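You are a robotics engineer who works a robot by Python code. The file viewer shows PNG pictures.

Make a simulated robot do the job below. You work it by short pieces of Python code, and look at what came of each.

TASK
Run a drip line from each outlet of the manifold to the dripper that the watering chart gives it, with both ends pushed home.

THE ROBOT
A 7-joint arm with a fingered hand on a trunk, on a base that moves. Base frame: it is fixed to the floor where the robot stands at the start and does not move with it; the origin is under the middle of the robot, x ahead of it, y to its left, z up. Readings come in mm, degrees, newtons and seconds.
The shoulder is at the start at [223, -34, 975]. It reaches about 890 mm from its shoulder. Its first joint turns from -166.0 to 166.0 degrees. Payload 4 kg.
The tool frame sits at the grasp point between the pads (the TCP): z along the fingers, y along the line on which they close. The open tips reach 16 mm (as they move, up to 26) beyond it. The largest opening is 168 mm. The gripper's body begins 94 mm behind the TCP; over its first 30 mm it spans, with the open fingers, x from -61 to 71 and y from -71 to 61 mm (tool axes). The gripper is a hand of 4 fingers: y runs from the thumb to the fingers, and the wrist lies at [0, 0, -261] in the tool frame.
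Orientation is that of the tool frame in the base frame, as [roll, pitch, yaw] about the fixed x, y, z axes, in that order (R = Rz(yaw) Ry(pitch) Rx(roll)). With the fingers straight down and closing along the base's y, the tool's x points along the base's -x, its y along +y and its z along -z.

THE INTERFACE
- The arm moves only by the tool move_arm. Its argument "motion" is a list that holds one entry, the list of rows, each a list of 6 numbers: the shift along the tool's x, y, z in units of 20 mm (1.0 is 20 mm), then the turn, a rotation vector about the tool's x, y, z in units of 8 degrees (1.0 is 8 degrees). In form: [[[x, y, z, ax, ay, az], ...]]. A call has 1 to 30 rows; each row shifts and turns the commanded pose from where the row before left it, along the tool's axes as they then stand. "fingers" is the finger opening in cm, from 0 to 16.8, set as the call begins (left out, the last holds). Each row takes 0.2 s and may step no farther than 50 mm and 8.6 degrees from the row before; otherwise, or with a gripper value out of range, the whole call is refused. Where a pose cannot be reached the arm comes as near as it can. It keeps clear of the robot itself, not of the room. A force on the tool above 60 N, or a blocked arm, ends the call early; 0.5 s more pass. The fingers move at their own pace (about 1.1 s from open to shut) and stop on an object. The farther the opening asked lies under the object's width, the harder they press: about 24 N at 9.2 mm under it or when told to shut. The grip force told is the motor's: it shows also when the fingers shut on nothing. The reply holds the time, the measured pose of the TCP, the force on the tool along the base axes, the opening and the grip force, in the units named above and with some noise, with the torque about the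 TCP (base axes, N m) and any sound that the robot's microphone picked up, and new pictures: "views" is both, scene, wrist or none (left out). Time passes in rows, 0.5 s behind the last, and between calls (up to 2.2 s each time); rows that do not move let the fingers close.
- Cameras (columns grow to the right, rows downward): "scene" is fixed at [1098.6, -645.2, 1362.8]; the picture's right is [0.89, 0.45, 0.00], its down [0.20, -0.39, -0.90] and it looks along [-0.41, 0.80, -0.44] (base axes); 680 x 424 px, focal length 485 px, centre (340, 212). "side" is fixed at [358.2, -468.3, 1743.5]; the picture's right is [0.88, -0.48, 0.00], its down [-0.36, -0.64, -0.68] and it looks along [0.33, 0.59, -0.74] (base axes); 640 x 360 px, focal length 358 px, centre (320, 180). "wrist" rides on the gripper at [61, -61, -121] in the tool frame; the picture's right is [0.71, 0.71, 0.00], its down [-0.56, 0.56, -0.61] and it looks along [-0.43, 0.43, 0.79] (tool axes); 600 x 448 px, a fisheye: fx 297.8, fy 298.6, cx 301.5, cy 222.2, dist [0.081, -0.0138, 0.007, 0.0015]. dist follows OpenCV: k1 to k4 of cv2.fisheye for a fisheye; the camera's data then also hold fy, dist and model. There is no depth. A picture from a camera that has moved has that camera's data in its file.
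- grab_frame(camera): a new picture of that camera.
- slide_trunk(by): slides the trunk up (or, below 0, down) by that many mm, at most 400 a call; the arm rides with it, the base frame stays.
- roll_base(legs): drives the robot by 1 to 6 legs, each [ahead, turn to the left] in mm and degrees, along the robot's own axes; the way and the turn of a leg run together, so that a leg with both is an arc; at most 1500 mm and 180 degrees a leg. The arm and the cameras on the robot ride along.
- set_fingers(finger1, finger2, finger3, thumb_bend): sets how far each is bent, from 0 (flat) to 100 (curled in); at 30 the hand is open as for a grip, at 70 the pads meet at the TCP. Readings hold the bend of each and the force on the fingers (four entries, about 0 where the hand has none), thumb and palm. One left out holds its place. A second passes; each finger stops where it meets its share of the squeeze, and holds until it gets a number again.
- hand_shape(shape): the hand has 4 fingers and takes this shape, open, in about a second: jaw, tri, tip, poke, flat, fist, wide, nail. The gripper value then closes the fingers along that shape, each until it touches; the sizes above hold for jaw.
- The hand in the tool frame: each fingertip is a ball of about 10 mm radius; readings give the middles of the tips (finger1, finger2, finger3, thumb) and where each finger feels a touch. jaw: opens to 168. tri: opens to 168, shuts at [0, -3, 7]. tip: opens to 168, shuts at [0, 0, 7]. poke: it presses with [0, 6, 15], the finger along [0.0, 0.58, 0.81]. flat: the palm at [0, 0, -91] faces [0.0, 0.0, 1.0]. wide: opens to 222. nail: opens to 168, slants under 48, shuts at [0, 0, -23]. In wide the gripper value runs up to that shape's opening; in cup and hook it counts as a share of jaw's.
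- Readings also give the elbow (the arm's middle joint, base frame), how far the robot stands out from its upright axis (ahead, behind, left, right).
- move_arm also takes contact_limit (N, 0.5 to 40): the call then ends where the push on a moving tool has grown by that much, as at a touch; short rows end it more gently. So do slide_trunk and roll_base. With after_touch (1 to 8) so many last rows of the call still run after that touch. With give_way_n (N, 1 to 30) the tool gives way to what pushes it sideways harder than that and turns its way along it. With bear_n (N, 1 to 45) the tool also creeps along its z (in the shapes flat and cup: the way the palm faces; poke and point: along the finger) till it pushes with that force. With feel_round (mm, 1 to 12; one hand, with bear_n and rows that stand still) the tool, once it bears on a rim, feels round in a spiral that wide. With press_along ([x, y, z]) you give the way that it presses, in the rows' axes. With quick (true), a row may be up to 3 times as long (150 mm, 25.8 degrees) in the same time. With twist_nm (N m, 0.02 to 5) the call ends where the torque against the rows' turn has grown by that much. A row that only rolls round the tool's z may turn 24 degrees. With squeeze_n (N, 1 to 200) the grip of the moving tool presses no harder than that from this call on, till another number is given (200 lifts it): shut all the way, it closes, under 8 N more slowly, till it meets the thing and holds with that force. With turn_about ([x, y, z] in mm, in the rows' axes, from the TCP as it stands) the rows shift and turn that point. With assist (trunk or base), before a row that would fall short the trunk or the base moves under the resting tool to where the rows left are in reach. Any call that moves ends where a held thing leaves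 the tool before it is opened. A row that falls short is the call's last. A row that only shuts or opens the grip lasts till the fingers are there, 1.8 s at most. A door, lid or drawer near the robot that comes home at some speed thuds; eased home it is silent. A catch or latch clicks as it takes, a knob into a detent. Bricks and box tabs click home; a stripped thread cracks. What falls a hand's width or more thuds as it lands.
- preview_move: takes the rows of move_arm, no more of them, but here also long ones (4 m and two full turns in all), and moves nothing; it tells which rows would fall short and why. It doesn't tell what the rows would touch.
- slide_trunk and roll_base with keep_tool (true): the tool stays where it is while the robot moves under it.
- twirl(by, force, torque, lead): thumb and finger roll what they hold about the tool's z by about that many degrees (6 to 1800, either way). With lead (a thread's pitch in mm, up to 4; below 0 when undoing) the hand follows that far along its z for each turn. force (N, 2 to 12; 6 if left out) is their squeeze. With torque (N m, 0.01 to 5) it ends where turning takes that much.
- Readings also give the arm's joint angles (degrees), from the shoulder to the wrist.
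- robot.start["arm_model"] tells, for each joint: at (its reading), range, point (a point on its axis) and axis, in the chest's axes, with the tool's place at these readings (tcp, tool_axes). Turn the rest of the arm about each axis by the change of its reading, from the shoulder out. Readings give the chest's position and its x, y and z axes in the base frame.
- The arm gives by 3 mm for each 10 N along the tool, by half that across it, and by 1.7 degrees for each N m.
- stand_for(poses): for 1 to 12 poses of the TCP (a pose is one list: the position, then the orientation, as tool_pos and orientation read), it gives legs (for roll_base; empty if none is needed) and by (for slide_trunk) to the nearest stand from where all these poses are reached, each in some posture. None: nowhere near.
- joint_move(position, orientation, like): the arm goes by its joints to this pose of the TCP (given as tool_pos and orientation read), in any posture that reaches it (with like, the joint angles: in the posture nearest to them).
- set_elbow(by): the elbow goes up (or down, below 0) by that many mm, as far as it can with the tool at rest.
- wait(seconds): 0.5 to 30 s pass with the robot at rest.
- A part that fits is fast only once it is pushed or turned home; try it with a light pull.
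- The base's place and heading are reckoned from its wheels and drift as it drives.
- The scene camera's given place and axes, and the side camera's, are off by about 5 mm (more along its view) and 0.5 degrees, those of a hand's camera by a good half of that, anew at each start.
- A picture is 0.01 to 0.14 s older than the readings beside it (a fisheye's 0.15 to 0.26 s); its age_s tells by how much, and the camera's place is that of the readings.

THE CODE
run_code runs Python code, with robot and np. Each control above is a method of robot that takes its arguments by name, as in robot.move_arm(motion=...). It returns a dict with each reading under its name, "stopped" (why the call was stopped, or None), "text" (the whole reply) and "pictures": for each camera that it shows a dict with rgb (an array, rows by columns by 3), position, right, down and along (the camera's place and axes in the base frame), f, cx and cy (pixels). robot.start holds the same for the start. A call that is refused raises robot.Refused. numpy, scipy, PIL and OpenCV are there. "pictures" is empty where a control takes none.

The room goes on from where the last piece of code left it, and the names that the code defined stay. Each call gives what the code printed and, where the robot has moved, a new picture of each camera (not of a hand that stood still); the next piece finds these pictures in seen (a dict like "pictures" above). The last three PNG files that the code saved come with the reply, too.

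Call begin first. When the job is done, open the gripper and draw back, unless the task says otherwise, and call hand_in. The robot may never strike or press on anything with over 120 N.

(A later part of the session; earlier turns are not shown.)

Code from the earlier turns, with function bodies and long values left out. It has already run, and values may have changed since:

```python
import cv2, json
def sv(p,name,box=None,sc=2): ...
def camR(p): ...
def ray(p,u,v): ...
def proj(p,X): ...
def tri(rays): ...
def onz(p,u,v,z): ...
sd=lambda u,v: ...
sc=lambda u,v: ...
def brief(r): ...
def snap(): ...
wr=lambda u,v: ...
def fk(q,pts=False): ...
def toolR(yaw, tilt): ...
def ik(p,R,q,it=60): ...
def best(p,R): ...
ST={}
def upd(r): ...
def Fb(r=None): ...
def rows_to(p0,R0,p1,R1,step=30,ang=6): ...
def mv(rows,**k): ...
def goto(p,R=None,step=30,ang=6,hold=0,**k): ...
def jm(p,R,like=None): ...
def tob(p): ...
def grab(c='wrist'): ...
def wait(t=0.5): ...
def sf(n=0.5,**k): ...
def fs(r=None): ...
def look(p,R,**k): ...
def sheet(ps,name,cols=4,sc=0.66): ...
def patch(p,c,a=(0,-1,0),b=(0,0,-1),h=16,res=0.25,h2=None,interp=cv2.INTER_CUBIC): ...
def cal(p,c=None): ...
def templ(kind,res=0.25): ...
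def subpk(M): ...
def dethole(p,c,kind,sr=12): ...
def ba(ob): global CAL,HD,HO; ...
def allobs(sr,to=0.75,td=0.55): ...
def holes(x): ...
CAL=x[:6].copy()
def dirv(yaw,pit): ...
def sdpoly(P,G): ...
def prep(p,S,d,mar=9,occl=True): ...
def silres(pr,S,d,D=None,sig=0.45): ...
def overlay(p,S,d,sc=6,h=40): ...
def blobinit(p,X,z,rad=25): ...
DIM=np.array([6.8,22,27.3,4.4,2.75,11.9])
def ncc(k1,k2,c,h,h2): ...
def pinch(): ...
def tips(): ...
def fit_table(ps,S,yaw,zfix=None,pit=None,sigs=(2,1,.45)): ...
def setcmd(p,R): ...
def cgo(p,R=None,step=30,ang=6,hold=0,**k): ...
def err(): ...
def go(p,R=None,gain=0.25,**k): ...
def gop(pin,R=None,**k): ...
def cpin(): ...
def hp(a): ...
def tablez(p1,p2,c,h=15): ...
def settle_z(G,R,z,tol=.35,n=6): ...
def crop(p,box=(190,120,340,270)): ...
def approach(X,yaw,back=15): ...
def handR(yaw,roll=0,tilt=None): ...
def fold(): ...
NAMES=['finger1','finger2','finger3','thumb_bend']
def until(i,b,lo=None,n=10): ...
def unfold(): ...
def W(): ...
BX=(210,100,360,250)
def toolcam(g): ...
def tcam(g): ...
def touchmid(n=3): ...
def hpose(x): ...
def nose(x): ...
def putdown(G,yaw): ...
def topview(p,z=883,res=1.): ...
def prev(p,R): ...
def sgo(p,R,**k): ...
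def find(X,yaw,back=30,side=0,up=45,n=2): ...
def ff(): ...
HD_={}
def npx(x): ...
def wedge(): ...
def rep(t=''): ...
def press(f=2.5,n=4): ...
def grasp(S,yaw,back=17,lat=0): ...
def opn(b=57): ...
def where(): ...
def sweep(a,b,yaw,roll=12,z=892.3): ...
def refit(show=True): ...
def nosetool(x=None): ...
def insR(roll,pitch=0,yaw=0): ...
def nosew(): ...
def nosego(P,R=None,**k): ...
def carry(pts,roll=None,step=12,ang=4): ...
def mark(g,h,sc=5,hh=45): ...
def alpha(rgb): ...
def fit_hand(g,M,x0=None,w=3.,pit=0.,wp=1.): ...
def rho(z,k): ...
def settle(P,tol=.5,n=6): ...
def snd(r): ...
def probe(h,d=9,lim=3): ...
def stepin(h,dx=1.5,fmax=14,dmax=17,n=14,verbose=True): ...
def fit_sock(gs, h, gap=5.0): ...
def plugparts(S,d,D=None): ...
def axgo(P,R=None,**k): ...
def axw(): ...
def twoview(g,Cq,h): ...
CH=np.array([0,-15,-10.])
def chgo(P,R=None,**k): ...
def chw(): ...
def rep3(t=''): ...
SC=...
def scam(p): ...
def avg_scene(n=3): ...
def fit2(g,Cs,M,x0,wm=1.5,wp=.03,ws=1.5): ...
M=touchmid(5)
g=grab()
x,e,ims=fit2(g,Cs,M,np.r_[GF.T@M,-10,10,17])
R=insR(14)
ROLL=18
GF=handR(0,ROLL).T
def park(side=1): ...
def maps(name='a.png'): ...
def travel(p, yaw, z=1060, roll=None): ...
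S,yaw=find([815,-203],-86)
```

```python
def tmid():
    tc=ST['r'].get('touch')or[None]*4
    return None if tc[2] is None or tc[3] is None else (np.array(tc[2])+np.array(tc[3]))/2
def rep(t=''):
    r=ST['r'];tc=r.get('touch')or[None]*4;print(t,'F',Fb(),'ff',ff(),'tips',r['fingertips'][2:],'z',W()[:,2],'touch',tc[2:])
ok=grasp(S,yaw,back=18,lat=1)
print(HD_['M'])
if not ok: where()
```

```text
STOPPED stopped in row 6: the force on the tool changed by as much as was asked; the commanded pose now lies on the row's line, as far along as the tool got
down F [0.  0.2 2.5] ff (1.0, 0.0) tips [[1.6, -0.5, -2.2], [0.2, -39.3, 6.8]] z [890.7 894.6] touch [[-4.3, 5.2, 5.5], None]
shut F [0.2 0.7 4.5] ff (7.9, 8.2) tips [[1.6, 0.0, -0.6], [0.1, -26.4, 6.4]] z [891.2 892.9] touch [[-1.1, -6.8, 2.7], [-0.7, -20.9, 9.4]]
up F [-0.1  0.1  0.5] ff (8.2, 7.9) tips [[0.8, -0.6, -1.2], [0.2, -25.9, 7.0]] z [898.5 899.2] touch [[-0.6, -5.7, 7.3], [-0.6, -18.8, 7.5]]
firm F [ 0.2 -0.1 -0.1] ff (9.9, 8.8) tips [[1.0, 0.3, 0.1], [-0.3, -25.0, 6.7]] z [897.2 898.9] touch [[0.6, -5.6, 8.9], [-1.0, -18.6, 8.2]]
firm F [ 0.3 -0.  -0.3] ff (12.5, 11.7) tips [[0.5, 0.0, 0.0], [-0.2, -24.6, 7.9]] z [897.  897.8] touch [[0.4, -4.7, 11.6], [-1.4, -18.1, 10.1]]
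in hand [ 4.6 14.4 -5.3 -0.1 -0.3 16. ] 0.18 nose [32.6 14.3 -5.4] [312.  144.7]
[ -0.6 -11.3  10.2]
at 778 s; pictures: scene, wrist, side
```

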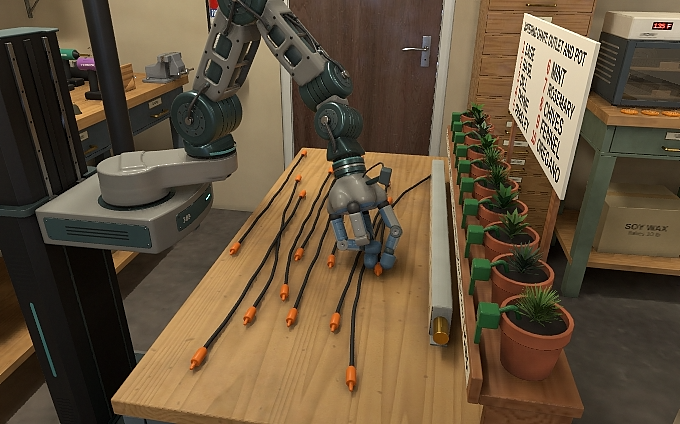

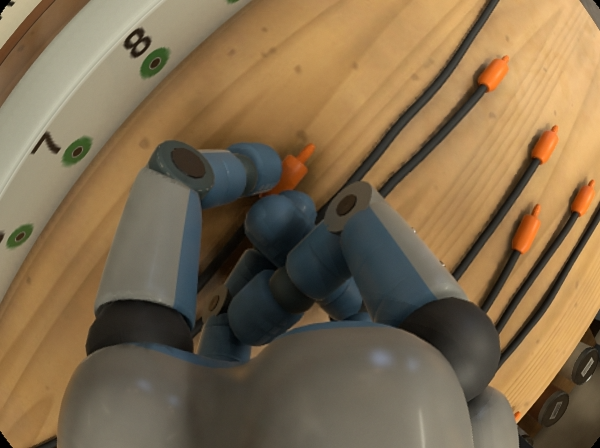

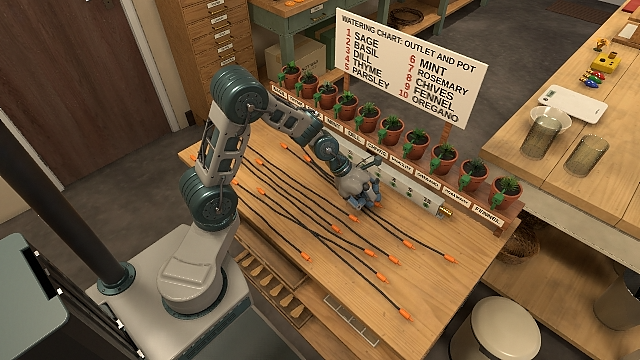

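```python
def two(show=None,wm=1.5,wp=.05):
    M=touchmid(3);g=grab();Cs=avg_scene();x0=HD_['x'].copy()
    x,e,ims=fit2(g,Cs,M,x0,wm=wm,wp=wp);print('two',x,round(e,2),'nose',nose(x),'M',M,'ff',ff())
    HD_.update(x=x,M=M,g=g,ims=ims);return x,e
carry([([815,-200,915],-85,18),([800,-330,925],-88,18),([790,-400,930],-85,18),([780,-380,950],-50,15),([790,-320,950],-15,12),([840,-255,925],0,10)])
two();sheet(HD_['ims'],'a.png',2,1)
```

```text
Traceback (most recent call last):
  File "code63", line 6, in <module>
    carry([([815,-200,915],-85,18),([800,-330,925],-88,18),([790,-400,930],-85,18),([780,-380,950],-50,15),([790,-320,950],-15,12),([840,-255,925],0,10)])
    ~~~~~^^^^^^^^^^^^^^^^^^^^^^^^^^^^^^^^^^^^^^^^^^^^^^^^^^^^^^^^^^^^^^^^^^^^^^^^^^^^^^^^^^^^^^^^^^^^^^^^^^^^^^^^^^^^^^^^^^^^^^^^^^^^^^^^^^^^^^^^^^^^^^^^^
  File "code48", line 17, in carry
    if r['stopped'] or min(ff())<3: raise Exception('stop in carry '+str(ff()))
                                    ^^^^^^^^^^^^^^^^^^^^^^^^^^^^^^^^^^^^^^^^^^^
Exception: stop in carry (0.0, 0.0)
at 790 s; pictures: scene, wrist, side
```

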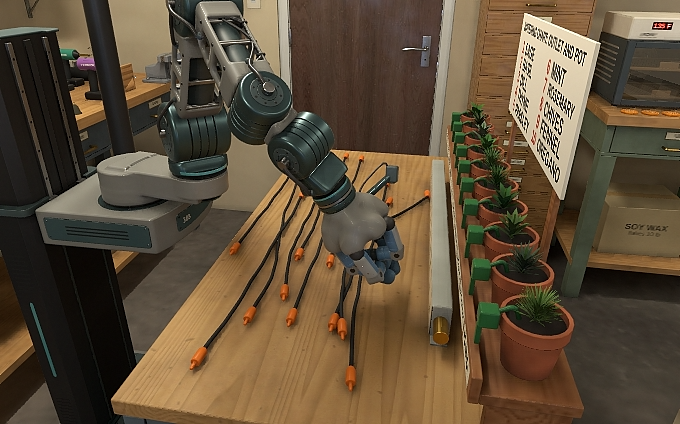

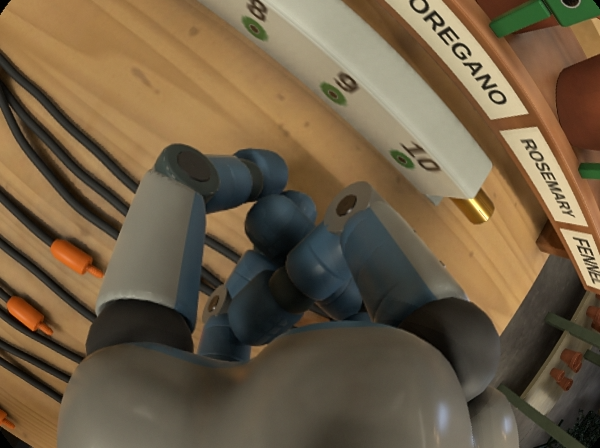

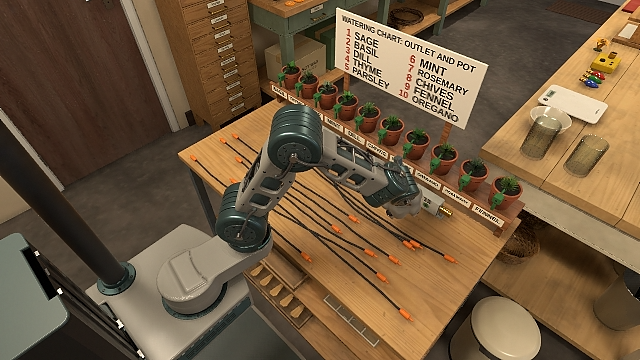

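```python
ROLL=23;GF=handR(0,ROLL).T;PZ=np.array([0.5,-16,2.8])
mv([[0.]*6],squeeze_n=20);opn();sf(1,finger3=78);fs()
travel(np.array([780,0.]),0,z=1080);park();Cs,Ss=maps()
```

```text
[100.0, 87.0, 77.0, 56.0] [[-24.3, 0.4, -55.0], [-0.2, -17.3, -26.1], [3.6, 0.3, -4.1], [0.1, -39.4, 6.8]] [0.0, 0.0, 0.0, 0.1, 0.0, 0.0] 61.5
at 802 s; pictures: scene, wrist, side, a.png
```

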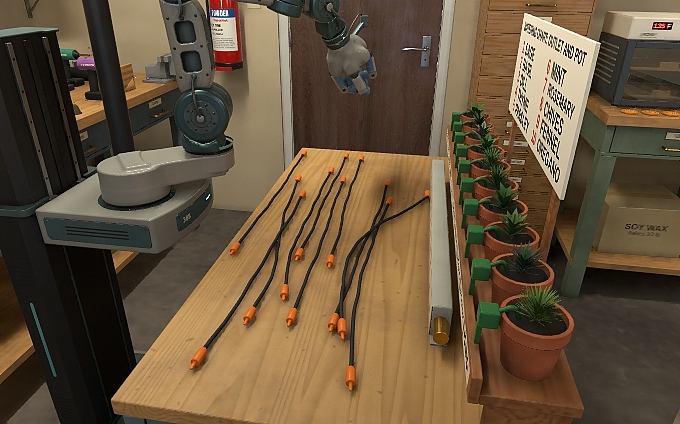

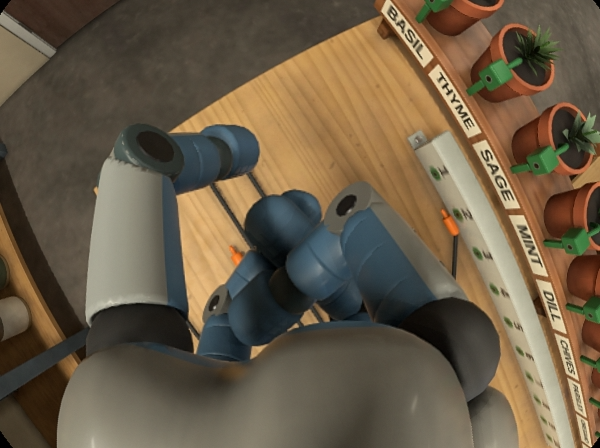

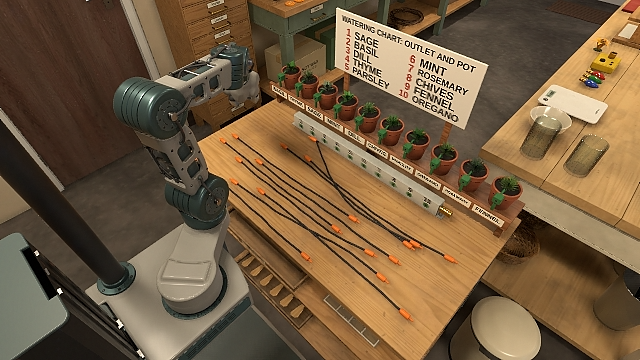

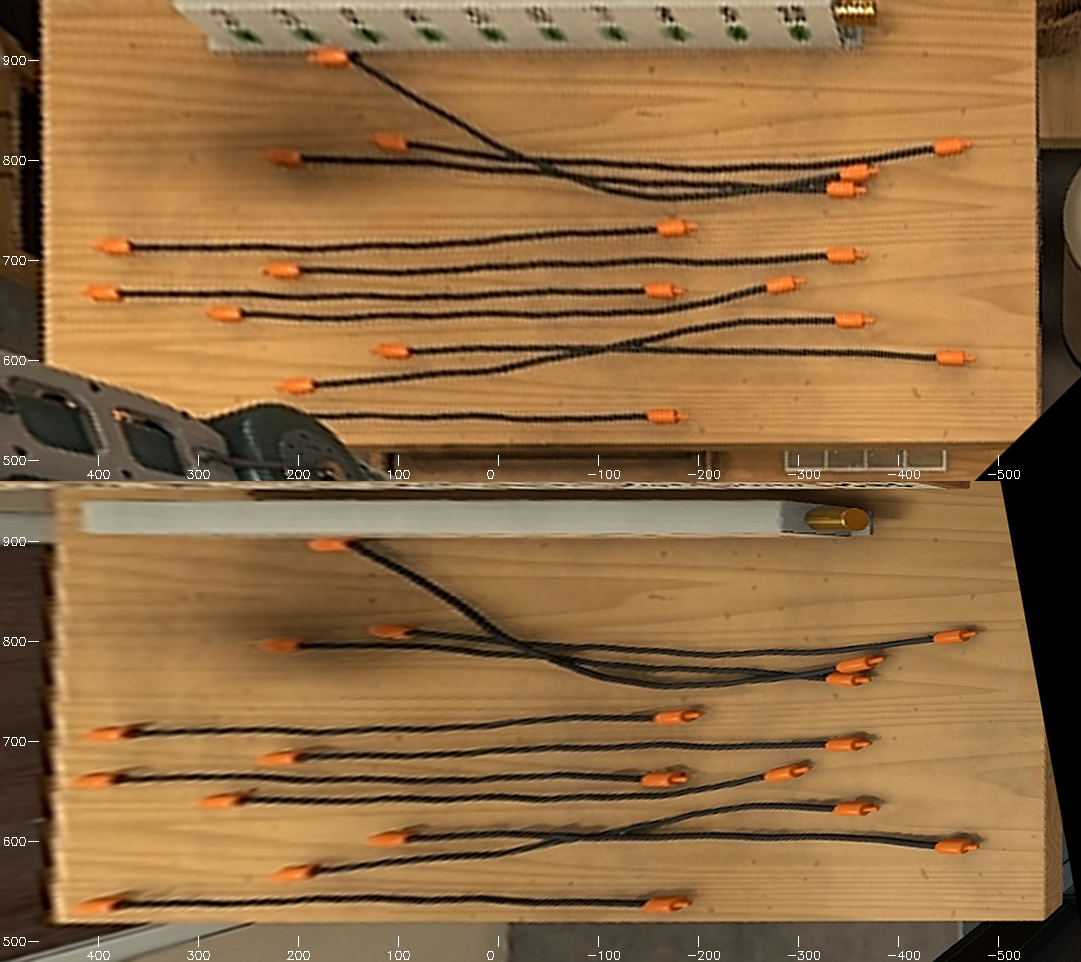

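```python
def grasp(S,yaw,back=17,lat=0,firm=True):
    R=handR(yaw,ROLL);d=dirv(yaw,0);G=S-back*d+lat*np.array([-d[1],d[0],0])
    sgo([G[0],G[1],915],R);sgo([G[0],G[1],897],R,squeeze_n=10)
    gop([G[0],G[1],884],R,step=2,contact_limit=2,gain=0);wait(.5)
    press(3);rep('down')
    if W()[0,2]>891.8 or ff()[0]<.5: print('too high');where();go(ST['cp']+[0,0,25]);return False
    for b in (60.5,62,63.5): upd(robot.set_fingers(thumb_bend=b))
    rep('shut')
    r=go(ST['cp']+[0,0,12],gain=0,step=4);wait(.5);rep('up')
    if min(ff())<1.5: print('no hold');return False
    return firmup() if firm else True
def firmup(steps=((12,64.5),(14,65)),goal=10):
    for sq,b in steps:
        mv([[0.]*6],squeeze_n=sq);upd(robot.set_fingers(thumb_bend=b));wait(1);rep('firm')
        if min(ff())>goal: break
    if min(ff())<5: print('lost');return False
    M=touchmid(4);g=grab();x,e=fit_hand(g,M);HD_['M']=M;HD_['x']=x;HD_['g']=g
    print('in hand',x,round(e,2),'M',M,'nose',nose(x),npx(x));return True
def cables(g,c,yaw,h=45):
    # dark lines across a short cut through c, square to yaw: sideways offsets (left positive)
    d=dirv(yaw,0);l=np.array([-d[1],d[0],0]);P=patch(cal(g),[c[0],c[1],883],a=l,b=d,h=h,h2=6,res=.5).astype(float)
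    v=P[...,0].mean(0);dark=(v<75)&(P[...,2].mean(0)<v*1.15+5)&(v>8);n,lab=cv2.connectedComponents(dark.astype(np.uint8)[None])
    return [(round(np.flatnonzero(lab[0]==i).mean()*.5-h,1),(lab[0]==i).sum()*.5) for i in range(1,n)]
travel(np.array([790,200.]),90,z=1000)
sgo([725,240,935],handR(90,ROLL));wait(.5);g=grab();print(cables(g,[712,290],90,25),cables(g,[712,320],90,25))
S,yaw=find([795,224],89)
ok=grasp(S,yaw,back=18,firm=False)
```

```text
Traceback (most recent call last):
  File "code65", line 25, in <module>
    travel(np.array([790,200.]),90,z=1000)
    ~~~~~~^^^^^^^^^^^^^^^^^^^^^^^^^^^^^^^^
  File "code61", line 10, in travel
    sgo([q[0],q[1],z],handR(y0+(yaw-y0)*i/n,roll))
    ~~~^^^^^^^^^^^^^^^^^^^^^^^^^^^^^^^^^^^^^^^^^^^
  File "code43", line 8, in sgo
    if not t.startswith('every row'): raise Exception('reach: '+t)
                                      ^^^^^^^^^^^^^^^^^^^^^^^^^^^^
Exception: reach: would fall short: row 4 (row 4: joint 5 at its end (1 is at the shoulder); short by 12.0 mm and 8.0 degrees; no clear posture reaches the last pose from here; it does with the base 100.0 mm ahead and 0.0 to the left; it does with the tool turned by [10.0, -7.0, -9.0] degrees about the base axes; with assist the robot looks for a place from which the rows are in reach)
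at 803 s; pictures: scene, wrist, side
```

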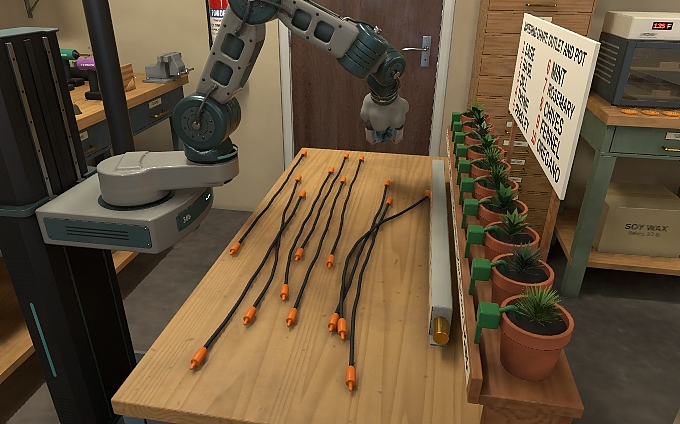

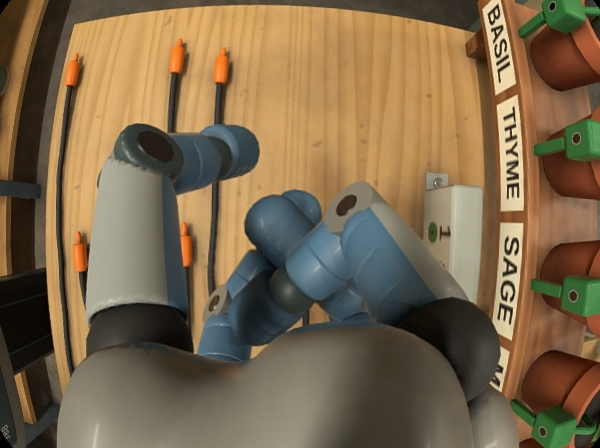

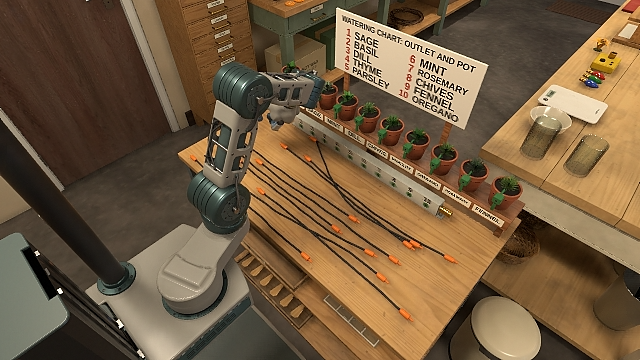

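```python
def curyaw(): f=ST['cR']@GF[:,0];return np.degrees(np.arctan2(f[1],f[0]))
def travel(p,yaw,z=1000,roll=10,ulim=(740,830)):
    c=cpin();y0=curyaw()
    sgo([c[0],c[1],z],handR(y0,roll))
    n=max(1,int(np.ceil(np.linalg.norm(c[:2]-p[:2])/200)),int(np.ceil(abs(yaw-y0)/50)))
    for i in range(1,n+1):
        q=c[:2]+(np.array(p[:2])-c[:2])*i/n
        if i<n: q[0]=np.clip(q[0],*ulim)
        sgo([q[0],q[1],z],handR(y0+(yaw-y0)*i/n,roll))
travel(np.array([740,230.]),90,z=980)
sgo([722,245,935],handR(90,ROLL));wait(.5);g=grab();print(cables(g,[712,290],90,25),cables(g,[712,320],90,25))
S,yaw=find([795,224],89)
ok=grasp(S,yaw,back=18,firm=False)
```

```text
[(np.float64(3.5), np.float64(5.5))] [(np.float64(4.0), np.float64(5.5))]
plug [794.6 218.5 886.3] 88.0 0.15 [1.2, -4.4, 57.2, 59.2, -79.3, 56.8, 83.8]
STOPPED stopped in row 7: the force on the tool changed by as much as was asked; the commanded pose now lies on the row's line, as far along as the tool got
down F [-1.1 -0.8  5. ] ff (5.9, 0.1) tips [[5.0, -0.3, -5.8], [0.1, -39.4, 6.8]] z [890.8 893.9] touch [[0.0, 4.5, -2.0], None]
shut F [-3.1  0.5 10.6] ff (1.4, 11.4) tips [[3.8, 0.4, -5.0], [-0.1, -27.1, 7.3]] z [891.5 890.9] touch [[-0.9, -5.9, -3.3], [-4.8, -26.8, 16.2]]
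up F [ 0.  -0.2 -0.2] ff (5.6, 5.3) tips [[3.8, 0.4, -5.0], [-0.5, -26.5, 6.6]] z [899.2 898.5] touch [[1.1, -5.6, 2.6], [0.3, -18.9, 6.0]]
at 823 s; pictures: scene, wrist, side
```

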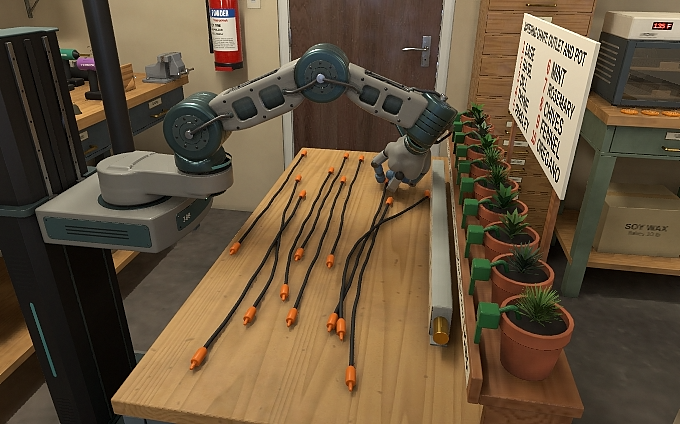

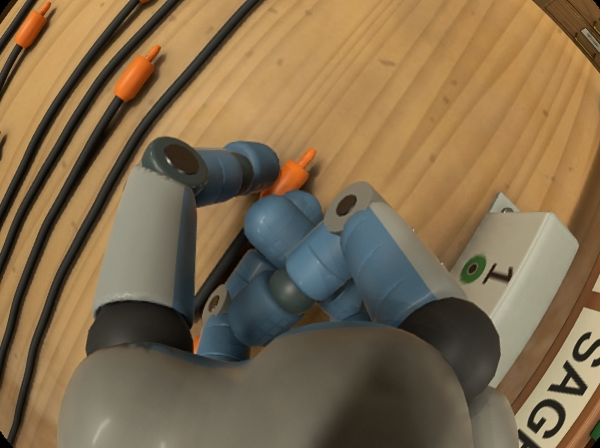

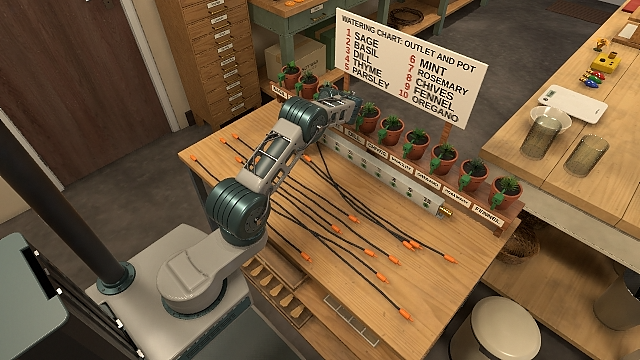

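```python
M=touchmid(4);print(M);AXP=M.copy();R=handR(90,20)
axgo([760,290,910],R,step=10);axgo([708.2,325,905],R,step=10);axgo([708.2,325,896],R)
for i in range(3):
    e=np.array([708.2,325,896])-axw()
    if abs(e[0])<.5: break
    go(ST['cp']+e*.6,gain=0)
print(axw());ims=[crop(grab(),BX)]
for i in range(10):
    go(ST['cp']+[0,0,-1.5],gain=0,hold=2);print(axw(),Fb(),ff(),tmid(),W()[:,2])
    if Fb()[2]>9 or W()[:,2].min()<891: break
ims.append(crop(grab(),BX))
go(ST['cp']+[0,0,15],gain=0,step=4);M2=touchmid(4);rep('up');print(M,M2);ims.append(crop(grab(),BX))
sheet(ims,'a.png',3,2.5)
```

```text
[  0.  -12.6   3.6]
[707.4 323.8 896.9]
[708.  324.8 895.4] [0.2 0.3 0.2] (5.3, 5.1) [ -0.4 -11.4   3.7] [899.7 897.5]
[707.7 325.6 894.6] [0.7 0.7 2.4] (5.6, 5.1) [ -0.1 -11.    3.7] [898.9 896.7]
[708.7 323.4 891.8] [0.6 0.5 0.9] (6.0, 4.5) [ -0.1 -11.1   3.9] [896.1 893.9]
[708.9 323.8 891.3] [ 0.4 -0.8  1.5] (6.1, 4.5) [ -0.2 -11.8   3.9] [895.6 893.4]
[707.5 325.1 890.7] [ 0.2 -0.3  4.4] (6.4, 4.6) [  0.1 -11.8   3.5] [895.  892.8]
[707.4 325.2 890.4] [ 0.4 -1.8  7. ] (6.4, 4.6) [ -0.  -11.5   3.1] [894.7 892.5]
[708.  324.4 889.4] [ 0.1 -0.4  9.4] (6.0, 4.2) [ -0.7 -11.2   3.1] [893.7 891.5]
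up F [0.2 0.4 0. ] ff (5.4, 4.9) tips [[3.8, 0.4, -5.0], [-0.5, -26.5, 6.6]] z [905.3 903.1] touch [[0.0, -4.8, 1.7], [0.0, -18.2, 5.6]]
[  0.  -12.6   3.6] [  0.1 -11.4   4.1]
at 839 s; pictures: scene, wrist, side, a.png
```

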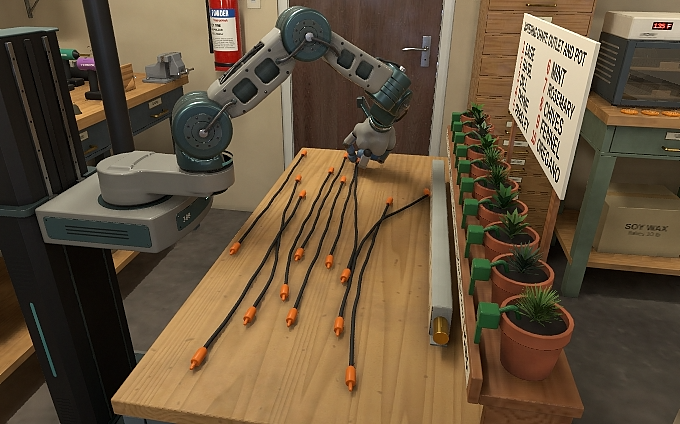

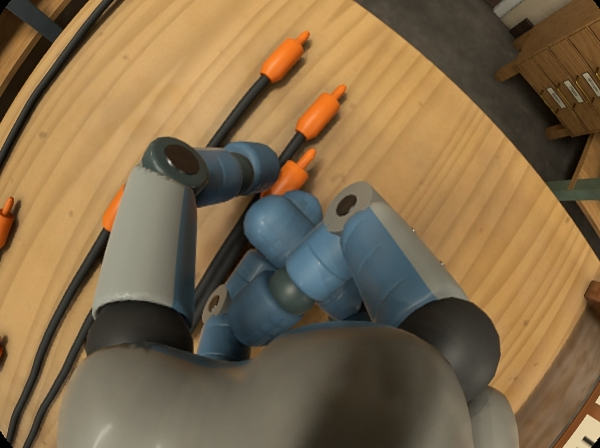

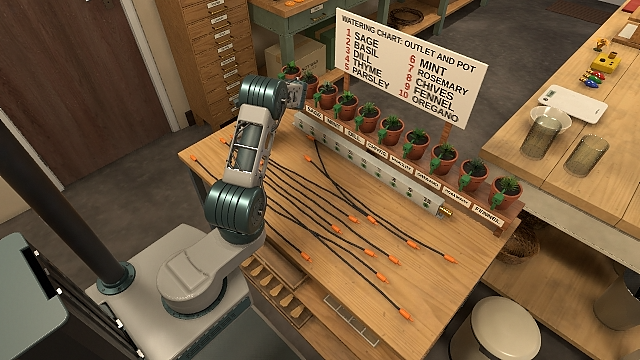

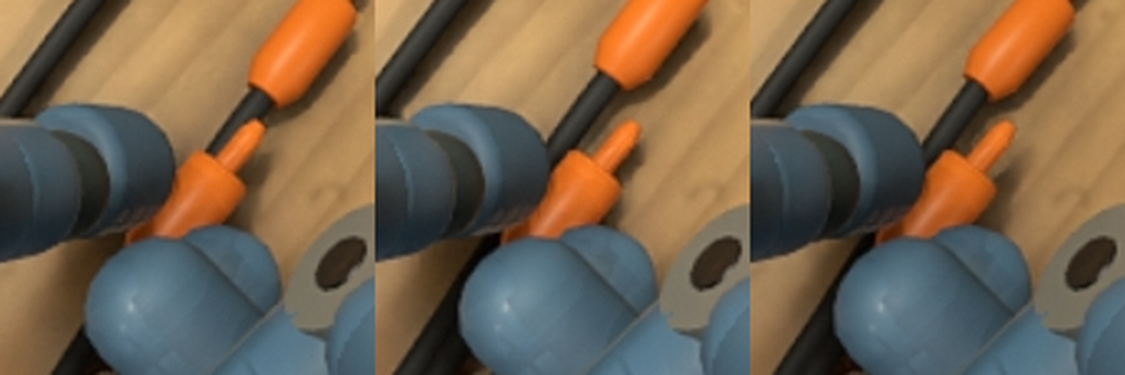

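```python
ok=firmup()
if ok:
    carry([([730,320,930],85,22),([760,300,940],50,18),([800,260,935],15,14),([840,230,920],0,12)])
    two();sheet(HD_['ims'],'a.png',2,1)
```

```text
firm F [ 0.1  0.3 -0.2] ff (9.7, 8.3) tips [[3.8, 0.4, -5.0], [0.7, -24.0, 6.7]] z [905.2 902.6] touch [[0.0, -5.1, 0.4], [-0.3, -17.3, 8.4]]
firm F [-0.2  0.2 -0.1] ff (13.0, 11.6) tips [[4.7, -0.3, -6.0], [-0.2, -23.2, 8.0]] z [906.7 900.8] touch [[-0.2, -4.9, 0.5], [0.1, -17.1, 7.4]]
in hand [ 1.9 11.5  0.8 -1.9 -0.4 16.3] 0.23 M [ -0.2 -10.9   4.2] nose [30.1 10.6  0.6] [316.3 151.3]
STOPPED stopped in row 7: the held thing left the tool; the commanded pose is now the measured one
Traceback (most recent call last):
  File "code68", line 4, in <module>
    carry([([730,320,930],85,22),([760,300,940],50,18),([800,260,935],15,14),([840,230,920],0,12)])
    ~~~~~^^^^^^^^^^^^^^^^^^^^^^^^^^^^^^^^^^^^^^^^^^^^^^^^^^^^^^^^^^^^^^^^^^^^^^^^^^^^^^^^^^^^^^^^^^
  File "code48", line 17, in carry
    if r['stopped'] or min(ff())<3: raise Exception('stop in carry '+str(ff()))
                                    ^^^^^^^^^^^^^^^^^^^^^^^^^^^^^^^^^^^^^^^^^^^
Exception: stop in carry (0.0, 0.0)
at 850 s; pictures: scene, wrist, side
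```

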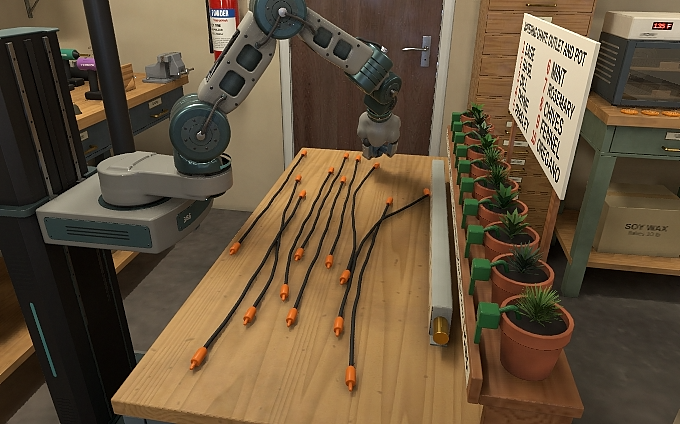

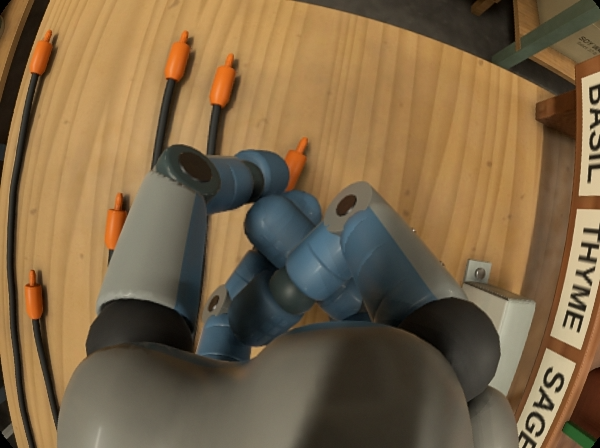

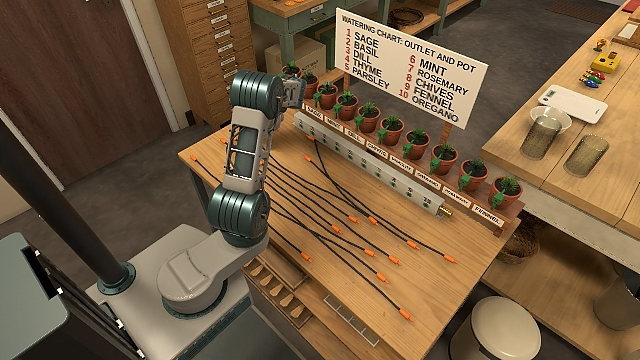

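```python
mv([[0.]*6],squeeze_n=200);sgo([760,290,990],handR(60,10))
def restack(c=71):
    upd(robot.hand_shape(shape='flat'));wait(2.5);fs()
    until(0,100,99);until(1,90,86);until(2,c);fs()
sf(1,thumb_bend=45);until(2,45);until(1,45);until(0,45)
restack()
g=grab();ims=[g['rgb']]
for b in (70,):
    upd(robot.set_fingers(thumb_bend=b));print(tips()[3],ST['r']['bend'])
    for i in range(3): wait(.5);print(tips()[3],ST['r']['bend'])
sheet(ims,'a.png',1,1)
```

```text
[59.0, 54.0, 58.0, 70.0] [[25.4, 0.3, 17.3], [-0.1, 34.4, 17.5], [-24.1, 0.0, 16.1], [0.2, 20.7, -3.3]] [0.0, 0.0, 0.0, 0.0, 0.0, 0.0] 160.5
[79.0, 52.0, 52.0, 70.0] [[-8.5, -0.7, -5.5], [-0.1, 41.3, 18.5], [-39.2, -0.1, 18.2], [0.7, 29.1, -8.9]] [0.1, 0.0, 0.0, 0.0, 0.1, 0.0] 15.6
[  0.3  25.2 -12.8] [76.0, 55.0, 52.0, 70.0]
[ -0.4  19.3 -10.9] [75.0, 58.0, 52.0, 75.0]
[  0.3  18.1 -10.1] [74.0, 60.0, 52.0, 79.0]
[  0.3  16.9 -10.3] [74.0, 60.0, 52.0, 79.0]
at 920 s; pictures: scene, wrist, side, a.png
```

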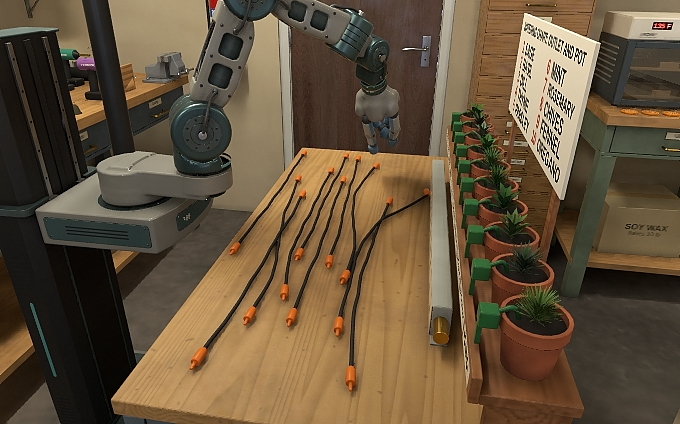

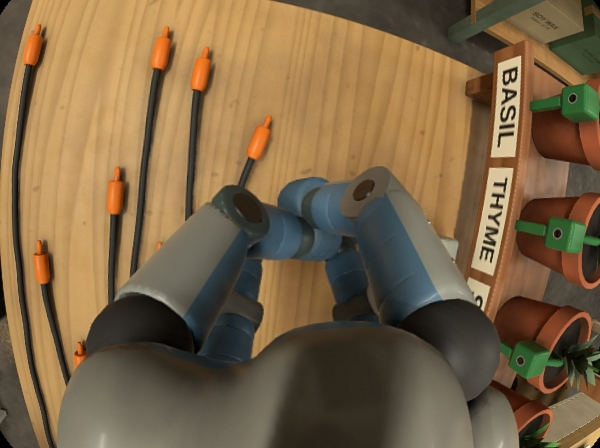

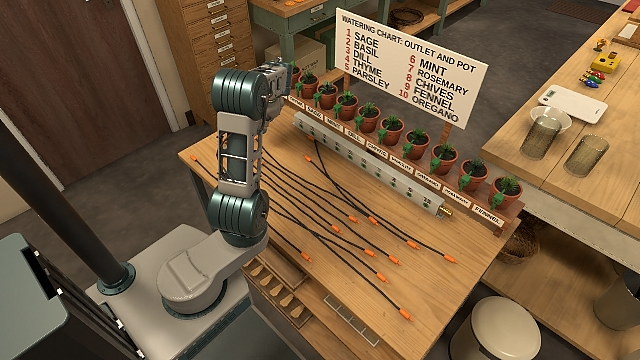

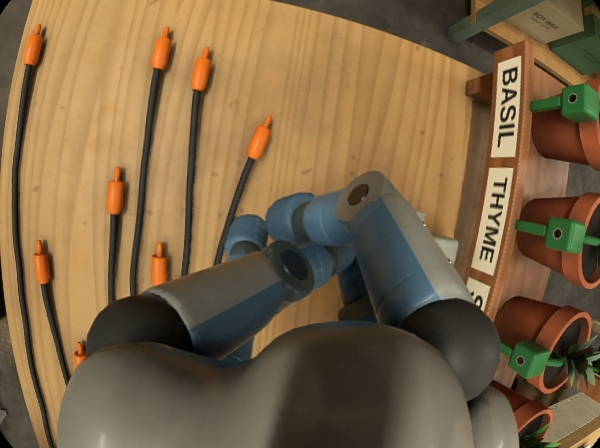

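```python
sf(2,finger1=30,finger2=30,finger3=30);sf(3,thumb_bend=30);fs()
until(0,100,99);until(1,90,86);until(2,71);fs()
for start,goal in ((30,66),(36,66)):
    until(3,start);wait(1.5);print('start',tips()[3])
    upd(robot.set_fingers(thumb_bend=goal));o=[(ST['r']['time'],*tips()[3][1:])]
    for i in range(4): wait(.5);o.append((ST['r']['time'],*tips()[3][1:]))
    print(np.array(o).tolist())
until(3,30)
```

```text
[30.0, 30.0, 30.0, 30.0] [[94.0, 0.4, 6.8], [0.6, 93.3, 5.5], [-94.1, -0.4, 7.2], [-0.5, -92.7, 7.0]] [0.0, 0.0, 0.1, 0.0, 0.0, 0.0] 117.0
[100.0, 88.0, 71.0, 30.0] [[-23.7, 0.7, -54.8], [0.0, -16.4, -25.0], [-8.3, 0.5, 4.8], [-0.5, -92.7, 7.0]] [0.0, 0.1, 0.0, 0.0, 0.0, 0.0] 99.8
start [ -0.5 -92.7   7. ]
[[945.7, -21.1, 8.7], [946.2, -18.8, 7.1], [946.7, -18.8, 7.1], [947.2, -18.8, 7.1], [947.7, -18.8, 7.1]]
start [  0.  -80.9   6.7]
[[952.4, -23.7, 7.8], [952.9, -19.0, 7.1], [953.4, -19.0, 7.1], [953.9, -19.0, 7.1], [954.4, -19.0, 7.1]]
at 956 s; pictures: scene, wrist, side
```

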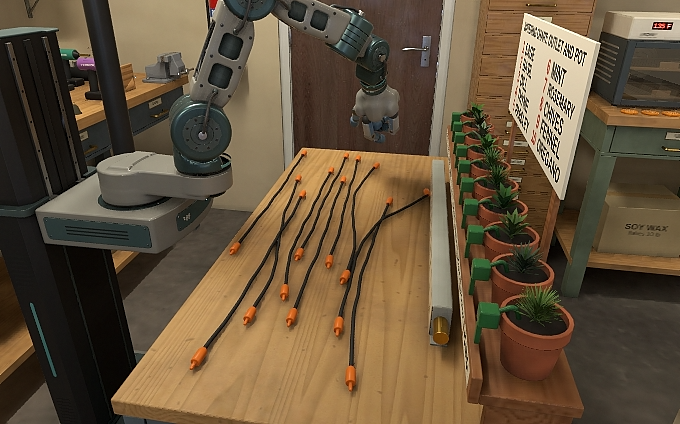

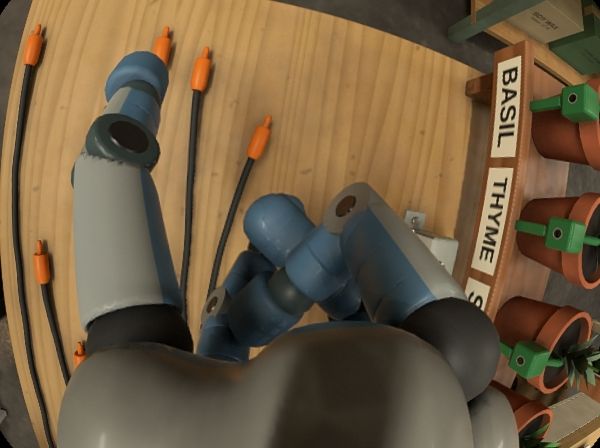

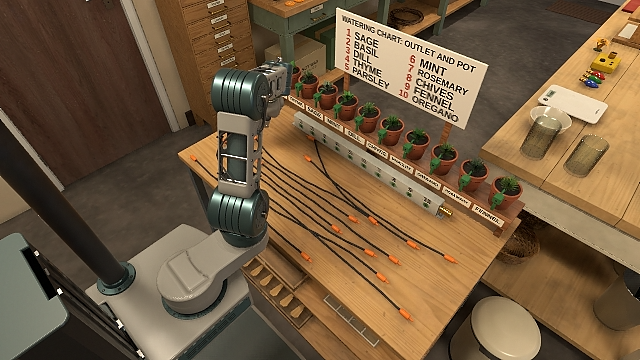

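```python
until(2,60)
for start,goal in ((0,66),(15,66),(0,75)):
    until(3,start);wait(2);print('start',tips()[3])
    upd(robot.set_fingers(thumb_bend=goal));o=[(ST['r']['time'],*tips()[3][1:])]
    for i in range(7): wait(.5);o.append((ST['r']['time'],*tips()[3][1:]))
    o=np.array(o);o[:,0]-=o[0,0];print(goal,o.round(1).tolist())
until(3,40)
```

```text
start [   1.  -125.8  -15.8]
66 [[0.0, -46.9, 11.8], [0.5, -19.3, 7.1], [1.0, -19.3, 7.1], [1.5, -19.3, 7.1], [2.0, -19.3, 7.1], [2.5, -19.3, 7.1], [3.0, -19.3, 7.1], [3.5, -19.3, 7.1]]
start [  -0.3 -112.3   -3.2]
66 [[0.0, -35.7, 10.7], [0.5, -17.4, 7.1], [1.0, -17.4, 7.1], [1.5, -17.4, 7.1], [2.0, -17.4, 7.1], [2.5, -17.4, 7.1], [3.0, -17.4, 7.1], [3.5, -17.4, 7.1]]
start [   0.  -124.7  -14.4]
75 [[0.0, -45.4, 12.0], [0.5, -17.6, 8.2], [1.0, -13.7, 6.5], [1.5, -12.7, 8.9], [2.0, -12.7, 8.9], [2.5, -12.7, 8.9], [3.0, -12.7, 8.9], [3.5, -12.7, 8.9]]
at 1000 s; pictures: scene, wrist, side
```

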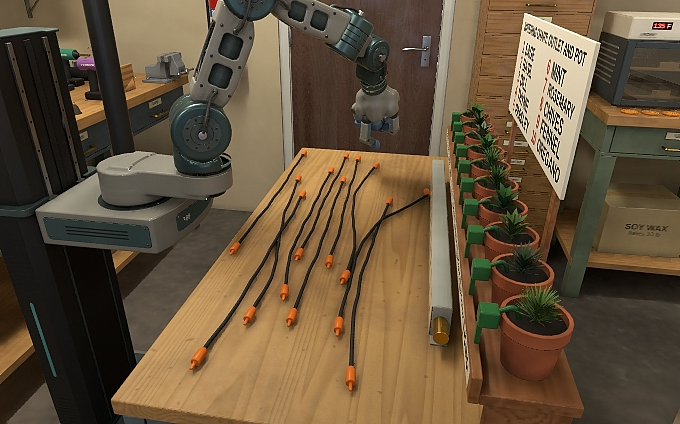

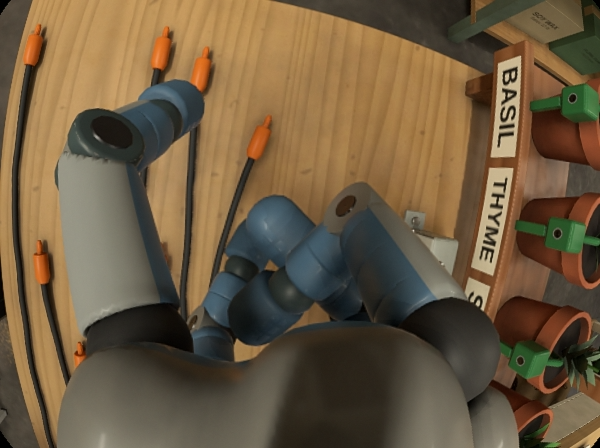

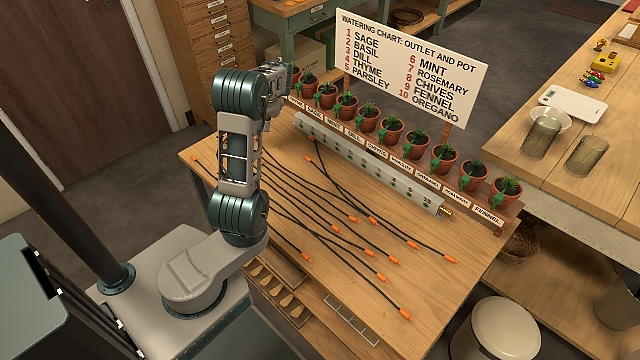

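```python
import time,inspect
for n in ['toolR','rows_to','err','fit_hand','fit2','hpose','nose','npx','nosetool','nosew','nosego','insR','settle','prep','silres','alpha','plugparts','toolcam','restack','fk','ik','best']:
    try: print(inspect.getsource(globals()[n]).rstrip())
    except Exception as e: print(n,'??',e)
print(DIM,AXP,CH,NAMES,GF,CAL,SC,HD_.get('x'),HD_.get('M'))
until(2,78,75);until(3,57);fs()
g=grab();sv(g,'w.png',None,1.5)
park();Cs,Ss=maps();sv(Cs,'s.png',None,1.6)
```

```text
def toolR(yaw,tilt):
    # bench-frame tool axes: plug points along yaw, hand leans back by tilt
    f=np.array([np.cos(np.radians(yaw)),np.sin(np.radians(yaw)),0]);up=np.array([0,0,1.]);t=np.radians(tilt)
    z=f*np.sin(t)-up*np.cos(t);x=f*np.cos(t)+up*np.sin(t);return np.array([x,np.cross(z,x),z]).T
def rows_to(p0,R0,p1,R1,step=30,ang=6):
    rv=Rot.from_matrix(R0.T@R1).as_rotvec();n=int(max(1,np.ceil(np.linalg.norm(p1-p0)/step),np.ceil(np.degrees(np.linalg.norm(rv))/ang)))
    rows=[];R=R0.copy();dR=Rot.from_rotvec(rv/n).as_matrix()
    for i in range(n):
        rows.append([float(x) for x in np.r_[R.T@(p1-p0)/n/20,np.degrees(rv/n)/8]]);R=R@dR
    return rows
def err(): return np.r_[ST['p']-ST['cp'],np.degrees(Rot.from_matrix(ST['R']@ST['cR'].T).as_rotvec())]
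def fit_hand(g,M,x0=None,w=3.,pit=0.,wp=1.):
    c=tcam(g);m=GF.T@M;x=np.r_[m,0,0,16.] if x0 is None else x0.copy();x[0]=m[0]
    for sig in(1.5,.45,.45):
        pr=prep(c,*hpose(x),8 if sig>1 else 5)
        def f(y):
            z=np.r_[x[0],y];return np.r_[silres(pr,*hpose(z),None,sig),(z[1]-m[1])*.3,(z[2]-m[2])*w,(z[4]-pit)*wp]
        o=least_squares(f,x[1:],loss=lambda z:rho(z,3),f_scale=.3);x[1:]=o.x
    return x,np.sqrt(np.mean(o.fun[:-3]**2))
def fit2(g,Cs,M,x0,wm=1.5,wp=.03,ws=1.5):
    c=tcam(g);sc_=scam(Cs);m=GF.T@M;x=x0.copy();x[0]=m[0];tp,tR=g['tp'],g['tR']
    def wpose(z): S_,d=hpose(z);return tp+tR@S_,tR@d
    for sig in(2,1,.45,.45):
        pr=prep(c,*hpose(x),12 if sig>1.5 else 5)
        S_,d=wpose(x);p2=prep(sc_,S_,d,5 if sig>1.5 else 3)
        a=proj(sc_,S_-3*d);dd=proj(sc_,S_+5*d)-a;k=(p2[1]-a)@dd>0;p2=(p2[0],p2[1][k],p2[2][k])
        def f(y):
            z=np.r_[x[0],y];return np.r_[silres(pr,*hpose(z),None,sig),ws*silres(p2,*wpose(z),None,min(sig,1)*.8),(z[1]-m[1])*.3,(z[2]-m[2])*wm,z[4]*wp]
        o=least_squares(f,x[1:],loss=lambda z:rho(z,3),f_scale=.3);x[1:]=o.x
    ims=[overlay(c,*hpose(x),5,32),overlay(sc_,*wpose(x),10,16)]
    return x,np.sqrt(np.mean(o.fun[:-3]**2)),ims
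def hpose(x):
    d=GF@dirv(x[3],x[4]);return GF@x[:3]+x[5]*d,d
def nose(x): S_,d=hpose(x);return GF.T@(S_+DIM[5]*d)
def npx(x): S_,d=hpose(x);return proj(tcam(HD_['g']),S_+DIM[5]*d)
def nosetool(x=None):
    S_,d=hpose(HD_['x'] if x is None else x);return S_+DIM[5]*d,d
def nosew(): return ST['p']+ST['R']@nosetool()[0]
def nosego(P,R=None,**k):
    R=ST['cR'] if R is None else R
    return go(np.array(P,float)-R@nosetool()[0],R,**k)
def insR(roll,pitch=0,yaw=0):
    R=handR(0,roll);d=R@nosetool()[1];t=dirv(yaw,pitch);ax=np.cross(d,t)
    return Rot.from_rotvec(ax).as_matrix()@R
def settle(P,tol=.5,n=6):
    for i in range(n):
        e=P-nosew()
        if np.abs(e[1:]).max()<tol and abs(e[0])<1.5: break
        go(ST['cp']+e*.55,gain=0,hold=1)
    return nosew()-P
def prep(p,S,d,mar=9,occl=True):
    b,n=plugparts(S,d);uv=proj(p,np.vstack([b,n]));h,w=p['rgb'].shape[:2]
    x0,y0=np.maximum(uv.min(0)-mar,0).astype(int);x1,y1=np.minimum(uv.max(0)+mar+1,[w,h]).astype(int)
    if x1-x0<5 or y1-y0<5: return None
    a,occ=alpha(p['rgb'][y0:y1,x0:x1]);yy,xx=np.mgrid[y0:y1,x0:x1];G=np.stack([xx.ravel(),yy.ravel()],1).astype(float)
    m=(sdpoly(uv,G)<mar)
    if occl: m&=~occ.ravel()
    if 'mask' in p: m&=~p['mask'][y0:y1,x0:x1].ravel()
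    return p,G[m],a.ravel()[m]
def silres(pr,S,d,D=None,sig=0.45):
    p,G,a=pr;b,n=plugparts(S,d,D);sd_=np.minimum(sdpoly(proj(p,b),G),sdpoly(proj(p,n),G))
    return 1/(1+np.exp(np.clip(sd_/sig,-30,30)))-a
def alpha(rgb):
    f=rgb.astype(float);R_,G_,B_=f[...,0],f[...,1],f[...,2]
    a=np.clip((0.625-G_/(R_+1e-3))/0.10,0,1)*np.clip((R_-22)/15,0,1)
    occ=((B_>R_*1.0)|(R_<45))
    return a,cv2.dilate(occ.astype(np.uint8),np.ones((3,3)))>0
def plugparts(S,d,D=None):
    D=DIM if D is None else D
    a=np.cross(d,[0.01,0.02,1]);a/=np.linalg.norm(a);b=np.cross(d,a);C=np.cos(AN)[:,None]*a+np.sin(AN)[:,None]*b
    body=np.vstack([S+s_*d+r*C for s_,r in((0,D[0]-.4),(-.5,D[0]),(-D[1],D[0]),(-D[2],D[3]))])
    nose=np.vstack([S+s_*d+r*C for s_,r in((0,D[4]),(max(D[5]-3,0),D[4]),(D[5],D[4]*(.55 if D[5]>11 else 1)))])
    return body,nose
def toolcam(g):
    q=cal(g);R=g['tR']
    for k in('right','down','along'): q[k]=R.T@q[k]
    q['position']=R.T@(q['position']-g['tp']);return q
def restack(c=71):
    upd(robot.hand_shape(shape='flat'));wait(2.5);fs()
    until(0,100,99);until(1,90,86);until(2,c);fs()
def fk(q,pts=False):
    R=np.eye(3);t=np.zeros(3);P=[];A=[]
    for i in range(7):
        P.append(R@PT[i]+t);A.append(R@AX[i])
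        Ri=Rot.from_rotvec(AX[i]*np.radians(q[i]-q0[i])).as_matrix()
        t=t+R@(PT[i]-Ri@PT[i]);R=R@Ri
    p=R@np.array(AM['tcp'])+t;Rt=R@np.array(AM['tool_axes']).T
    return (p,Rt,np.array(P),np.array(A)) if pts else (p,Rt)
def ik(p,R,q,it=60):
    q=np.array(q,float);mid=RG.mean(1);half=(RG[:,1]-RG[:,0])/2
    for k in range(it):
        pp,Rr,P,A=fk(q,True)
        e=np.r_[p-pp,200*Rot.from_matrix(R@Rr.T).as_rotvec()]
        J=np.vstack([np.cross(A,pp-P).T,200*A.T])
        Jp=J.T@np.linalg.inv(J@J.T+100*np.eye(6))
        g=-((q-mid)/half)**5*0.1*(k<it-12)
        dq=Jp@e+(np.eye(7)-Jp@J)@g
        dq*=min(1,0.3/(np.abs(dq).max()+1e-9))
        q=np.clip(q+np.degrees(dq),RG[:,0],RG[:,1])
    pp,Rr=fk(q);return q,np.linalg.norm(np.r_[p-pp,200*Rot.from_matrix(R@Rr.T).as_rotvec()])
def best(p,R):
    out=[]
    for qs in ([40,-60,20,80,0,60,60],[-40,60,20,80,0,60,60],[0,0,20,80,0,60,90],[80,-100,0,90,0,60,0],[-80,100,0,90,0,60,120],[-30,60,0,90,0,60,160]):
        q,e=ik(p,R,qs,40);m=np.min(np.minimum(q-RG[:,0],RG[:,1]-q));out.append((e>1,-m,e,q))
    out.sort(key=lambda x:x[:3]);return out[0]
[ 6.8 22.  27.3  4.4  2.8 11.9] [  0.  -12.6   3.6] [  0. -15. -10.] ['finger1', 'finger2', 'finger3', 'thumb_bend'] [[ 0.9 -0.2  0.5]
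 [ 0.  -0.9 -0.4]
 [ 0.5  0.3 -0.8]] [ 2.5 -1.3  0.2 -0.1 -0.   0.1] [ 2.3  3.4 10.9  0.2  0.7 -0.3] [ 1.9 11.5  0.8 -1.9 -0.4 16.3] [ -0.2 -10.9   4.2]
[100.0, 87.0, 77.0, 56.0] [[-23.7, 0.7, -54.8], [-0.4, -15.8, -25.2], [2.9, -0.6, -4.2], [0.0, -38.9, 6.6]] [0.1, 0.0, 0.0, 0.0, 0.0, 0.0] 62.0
at 1007 s; pictures: scene, wrist, side, w.png, a.png, s.png
```

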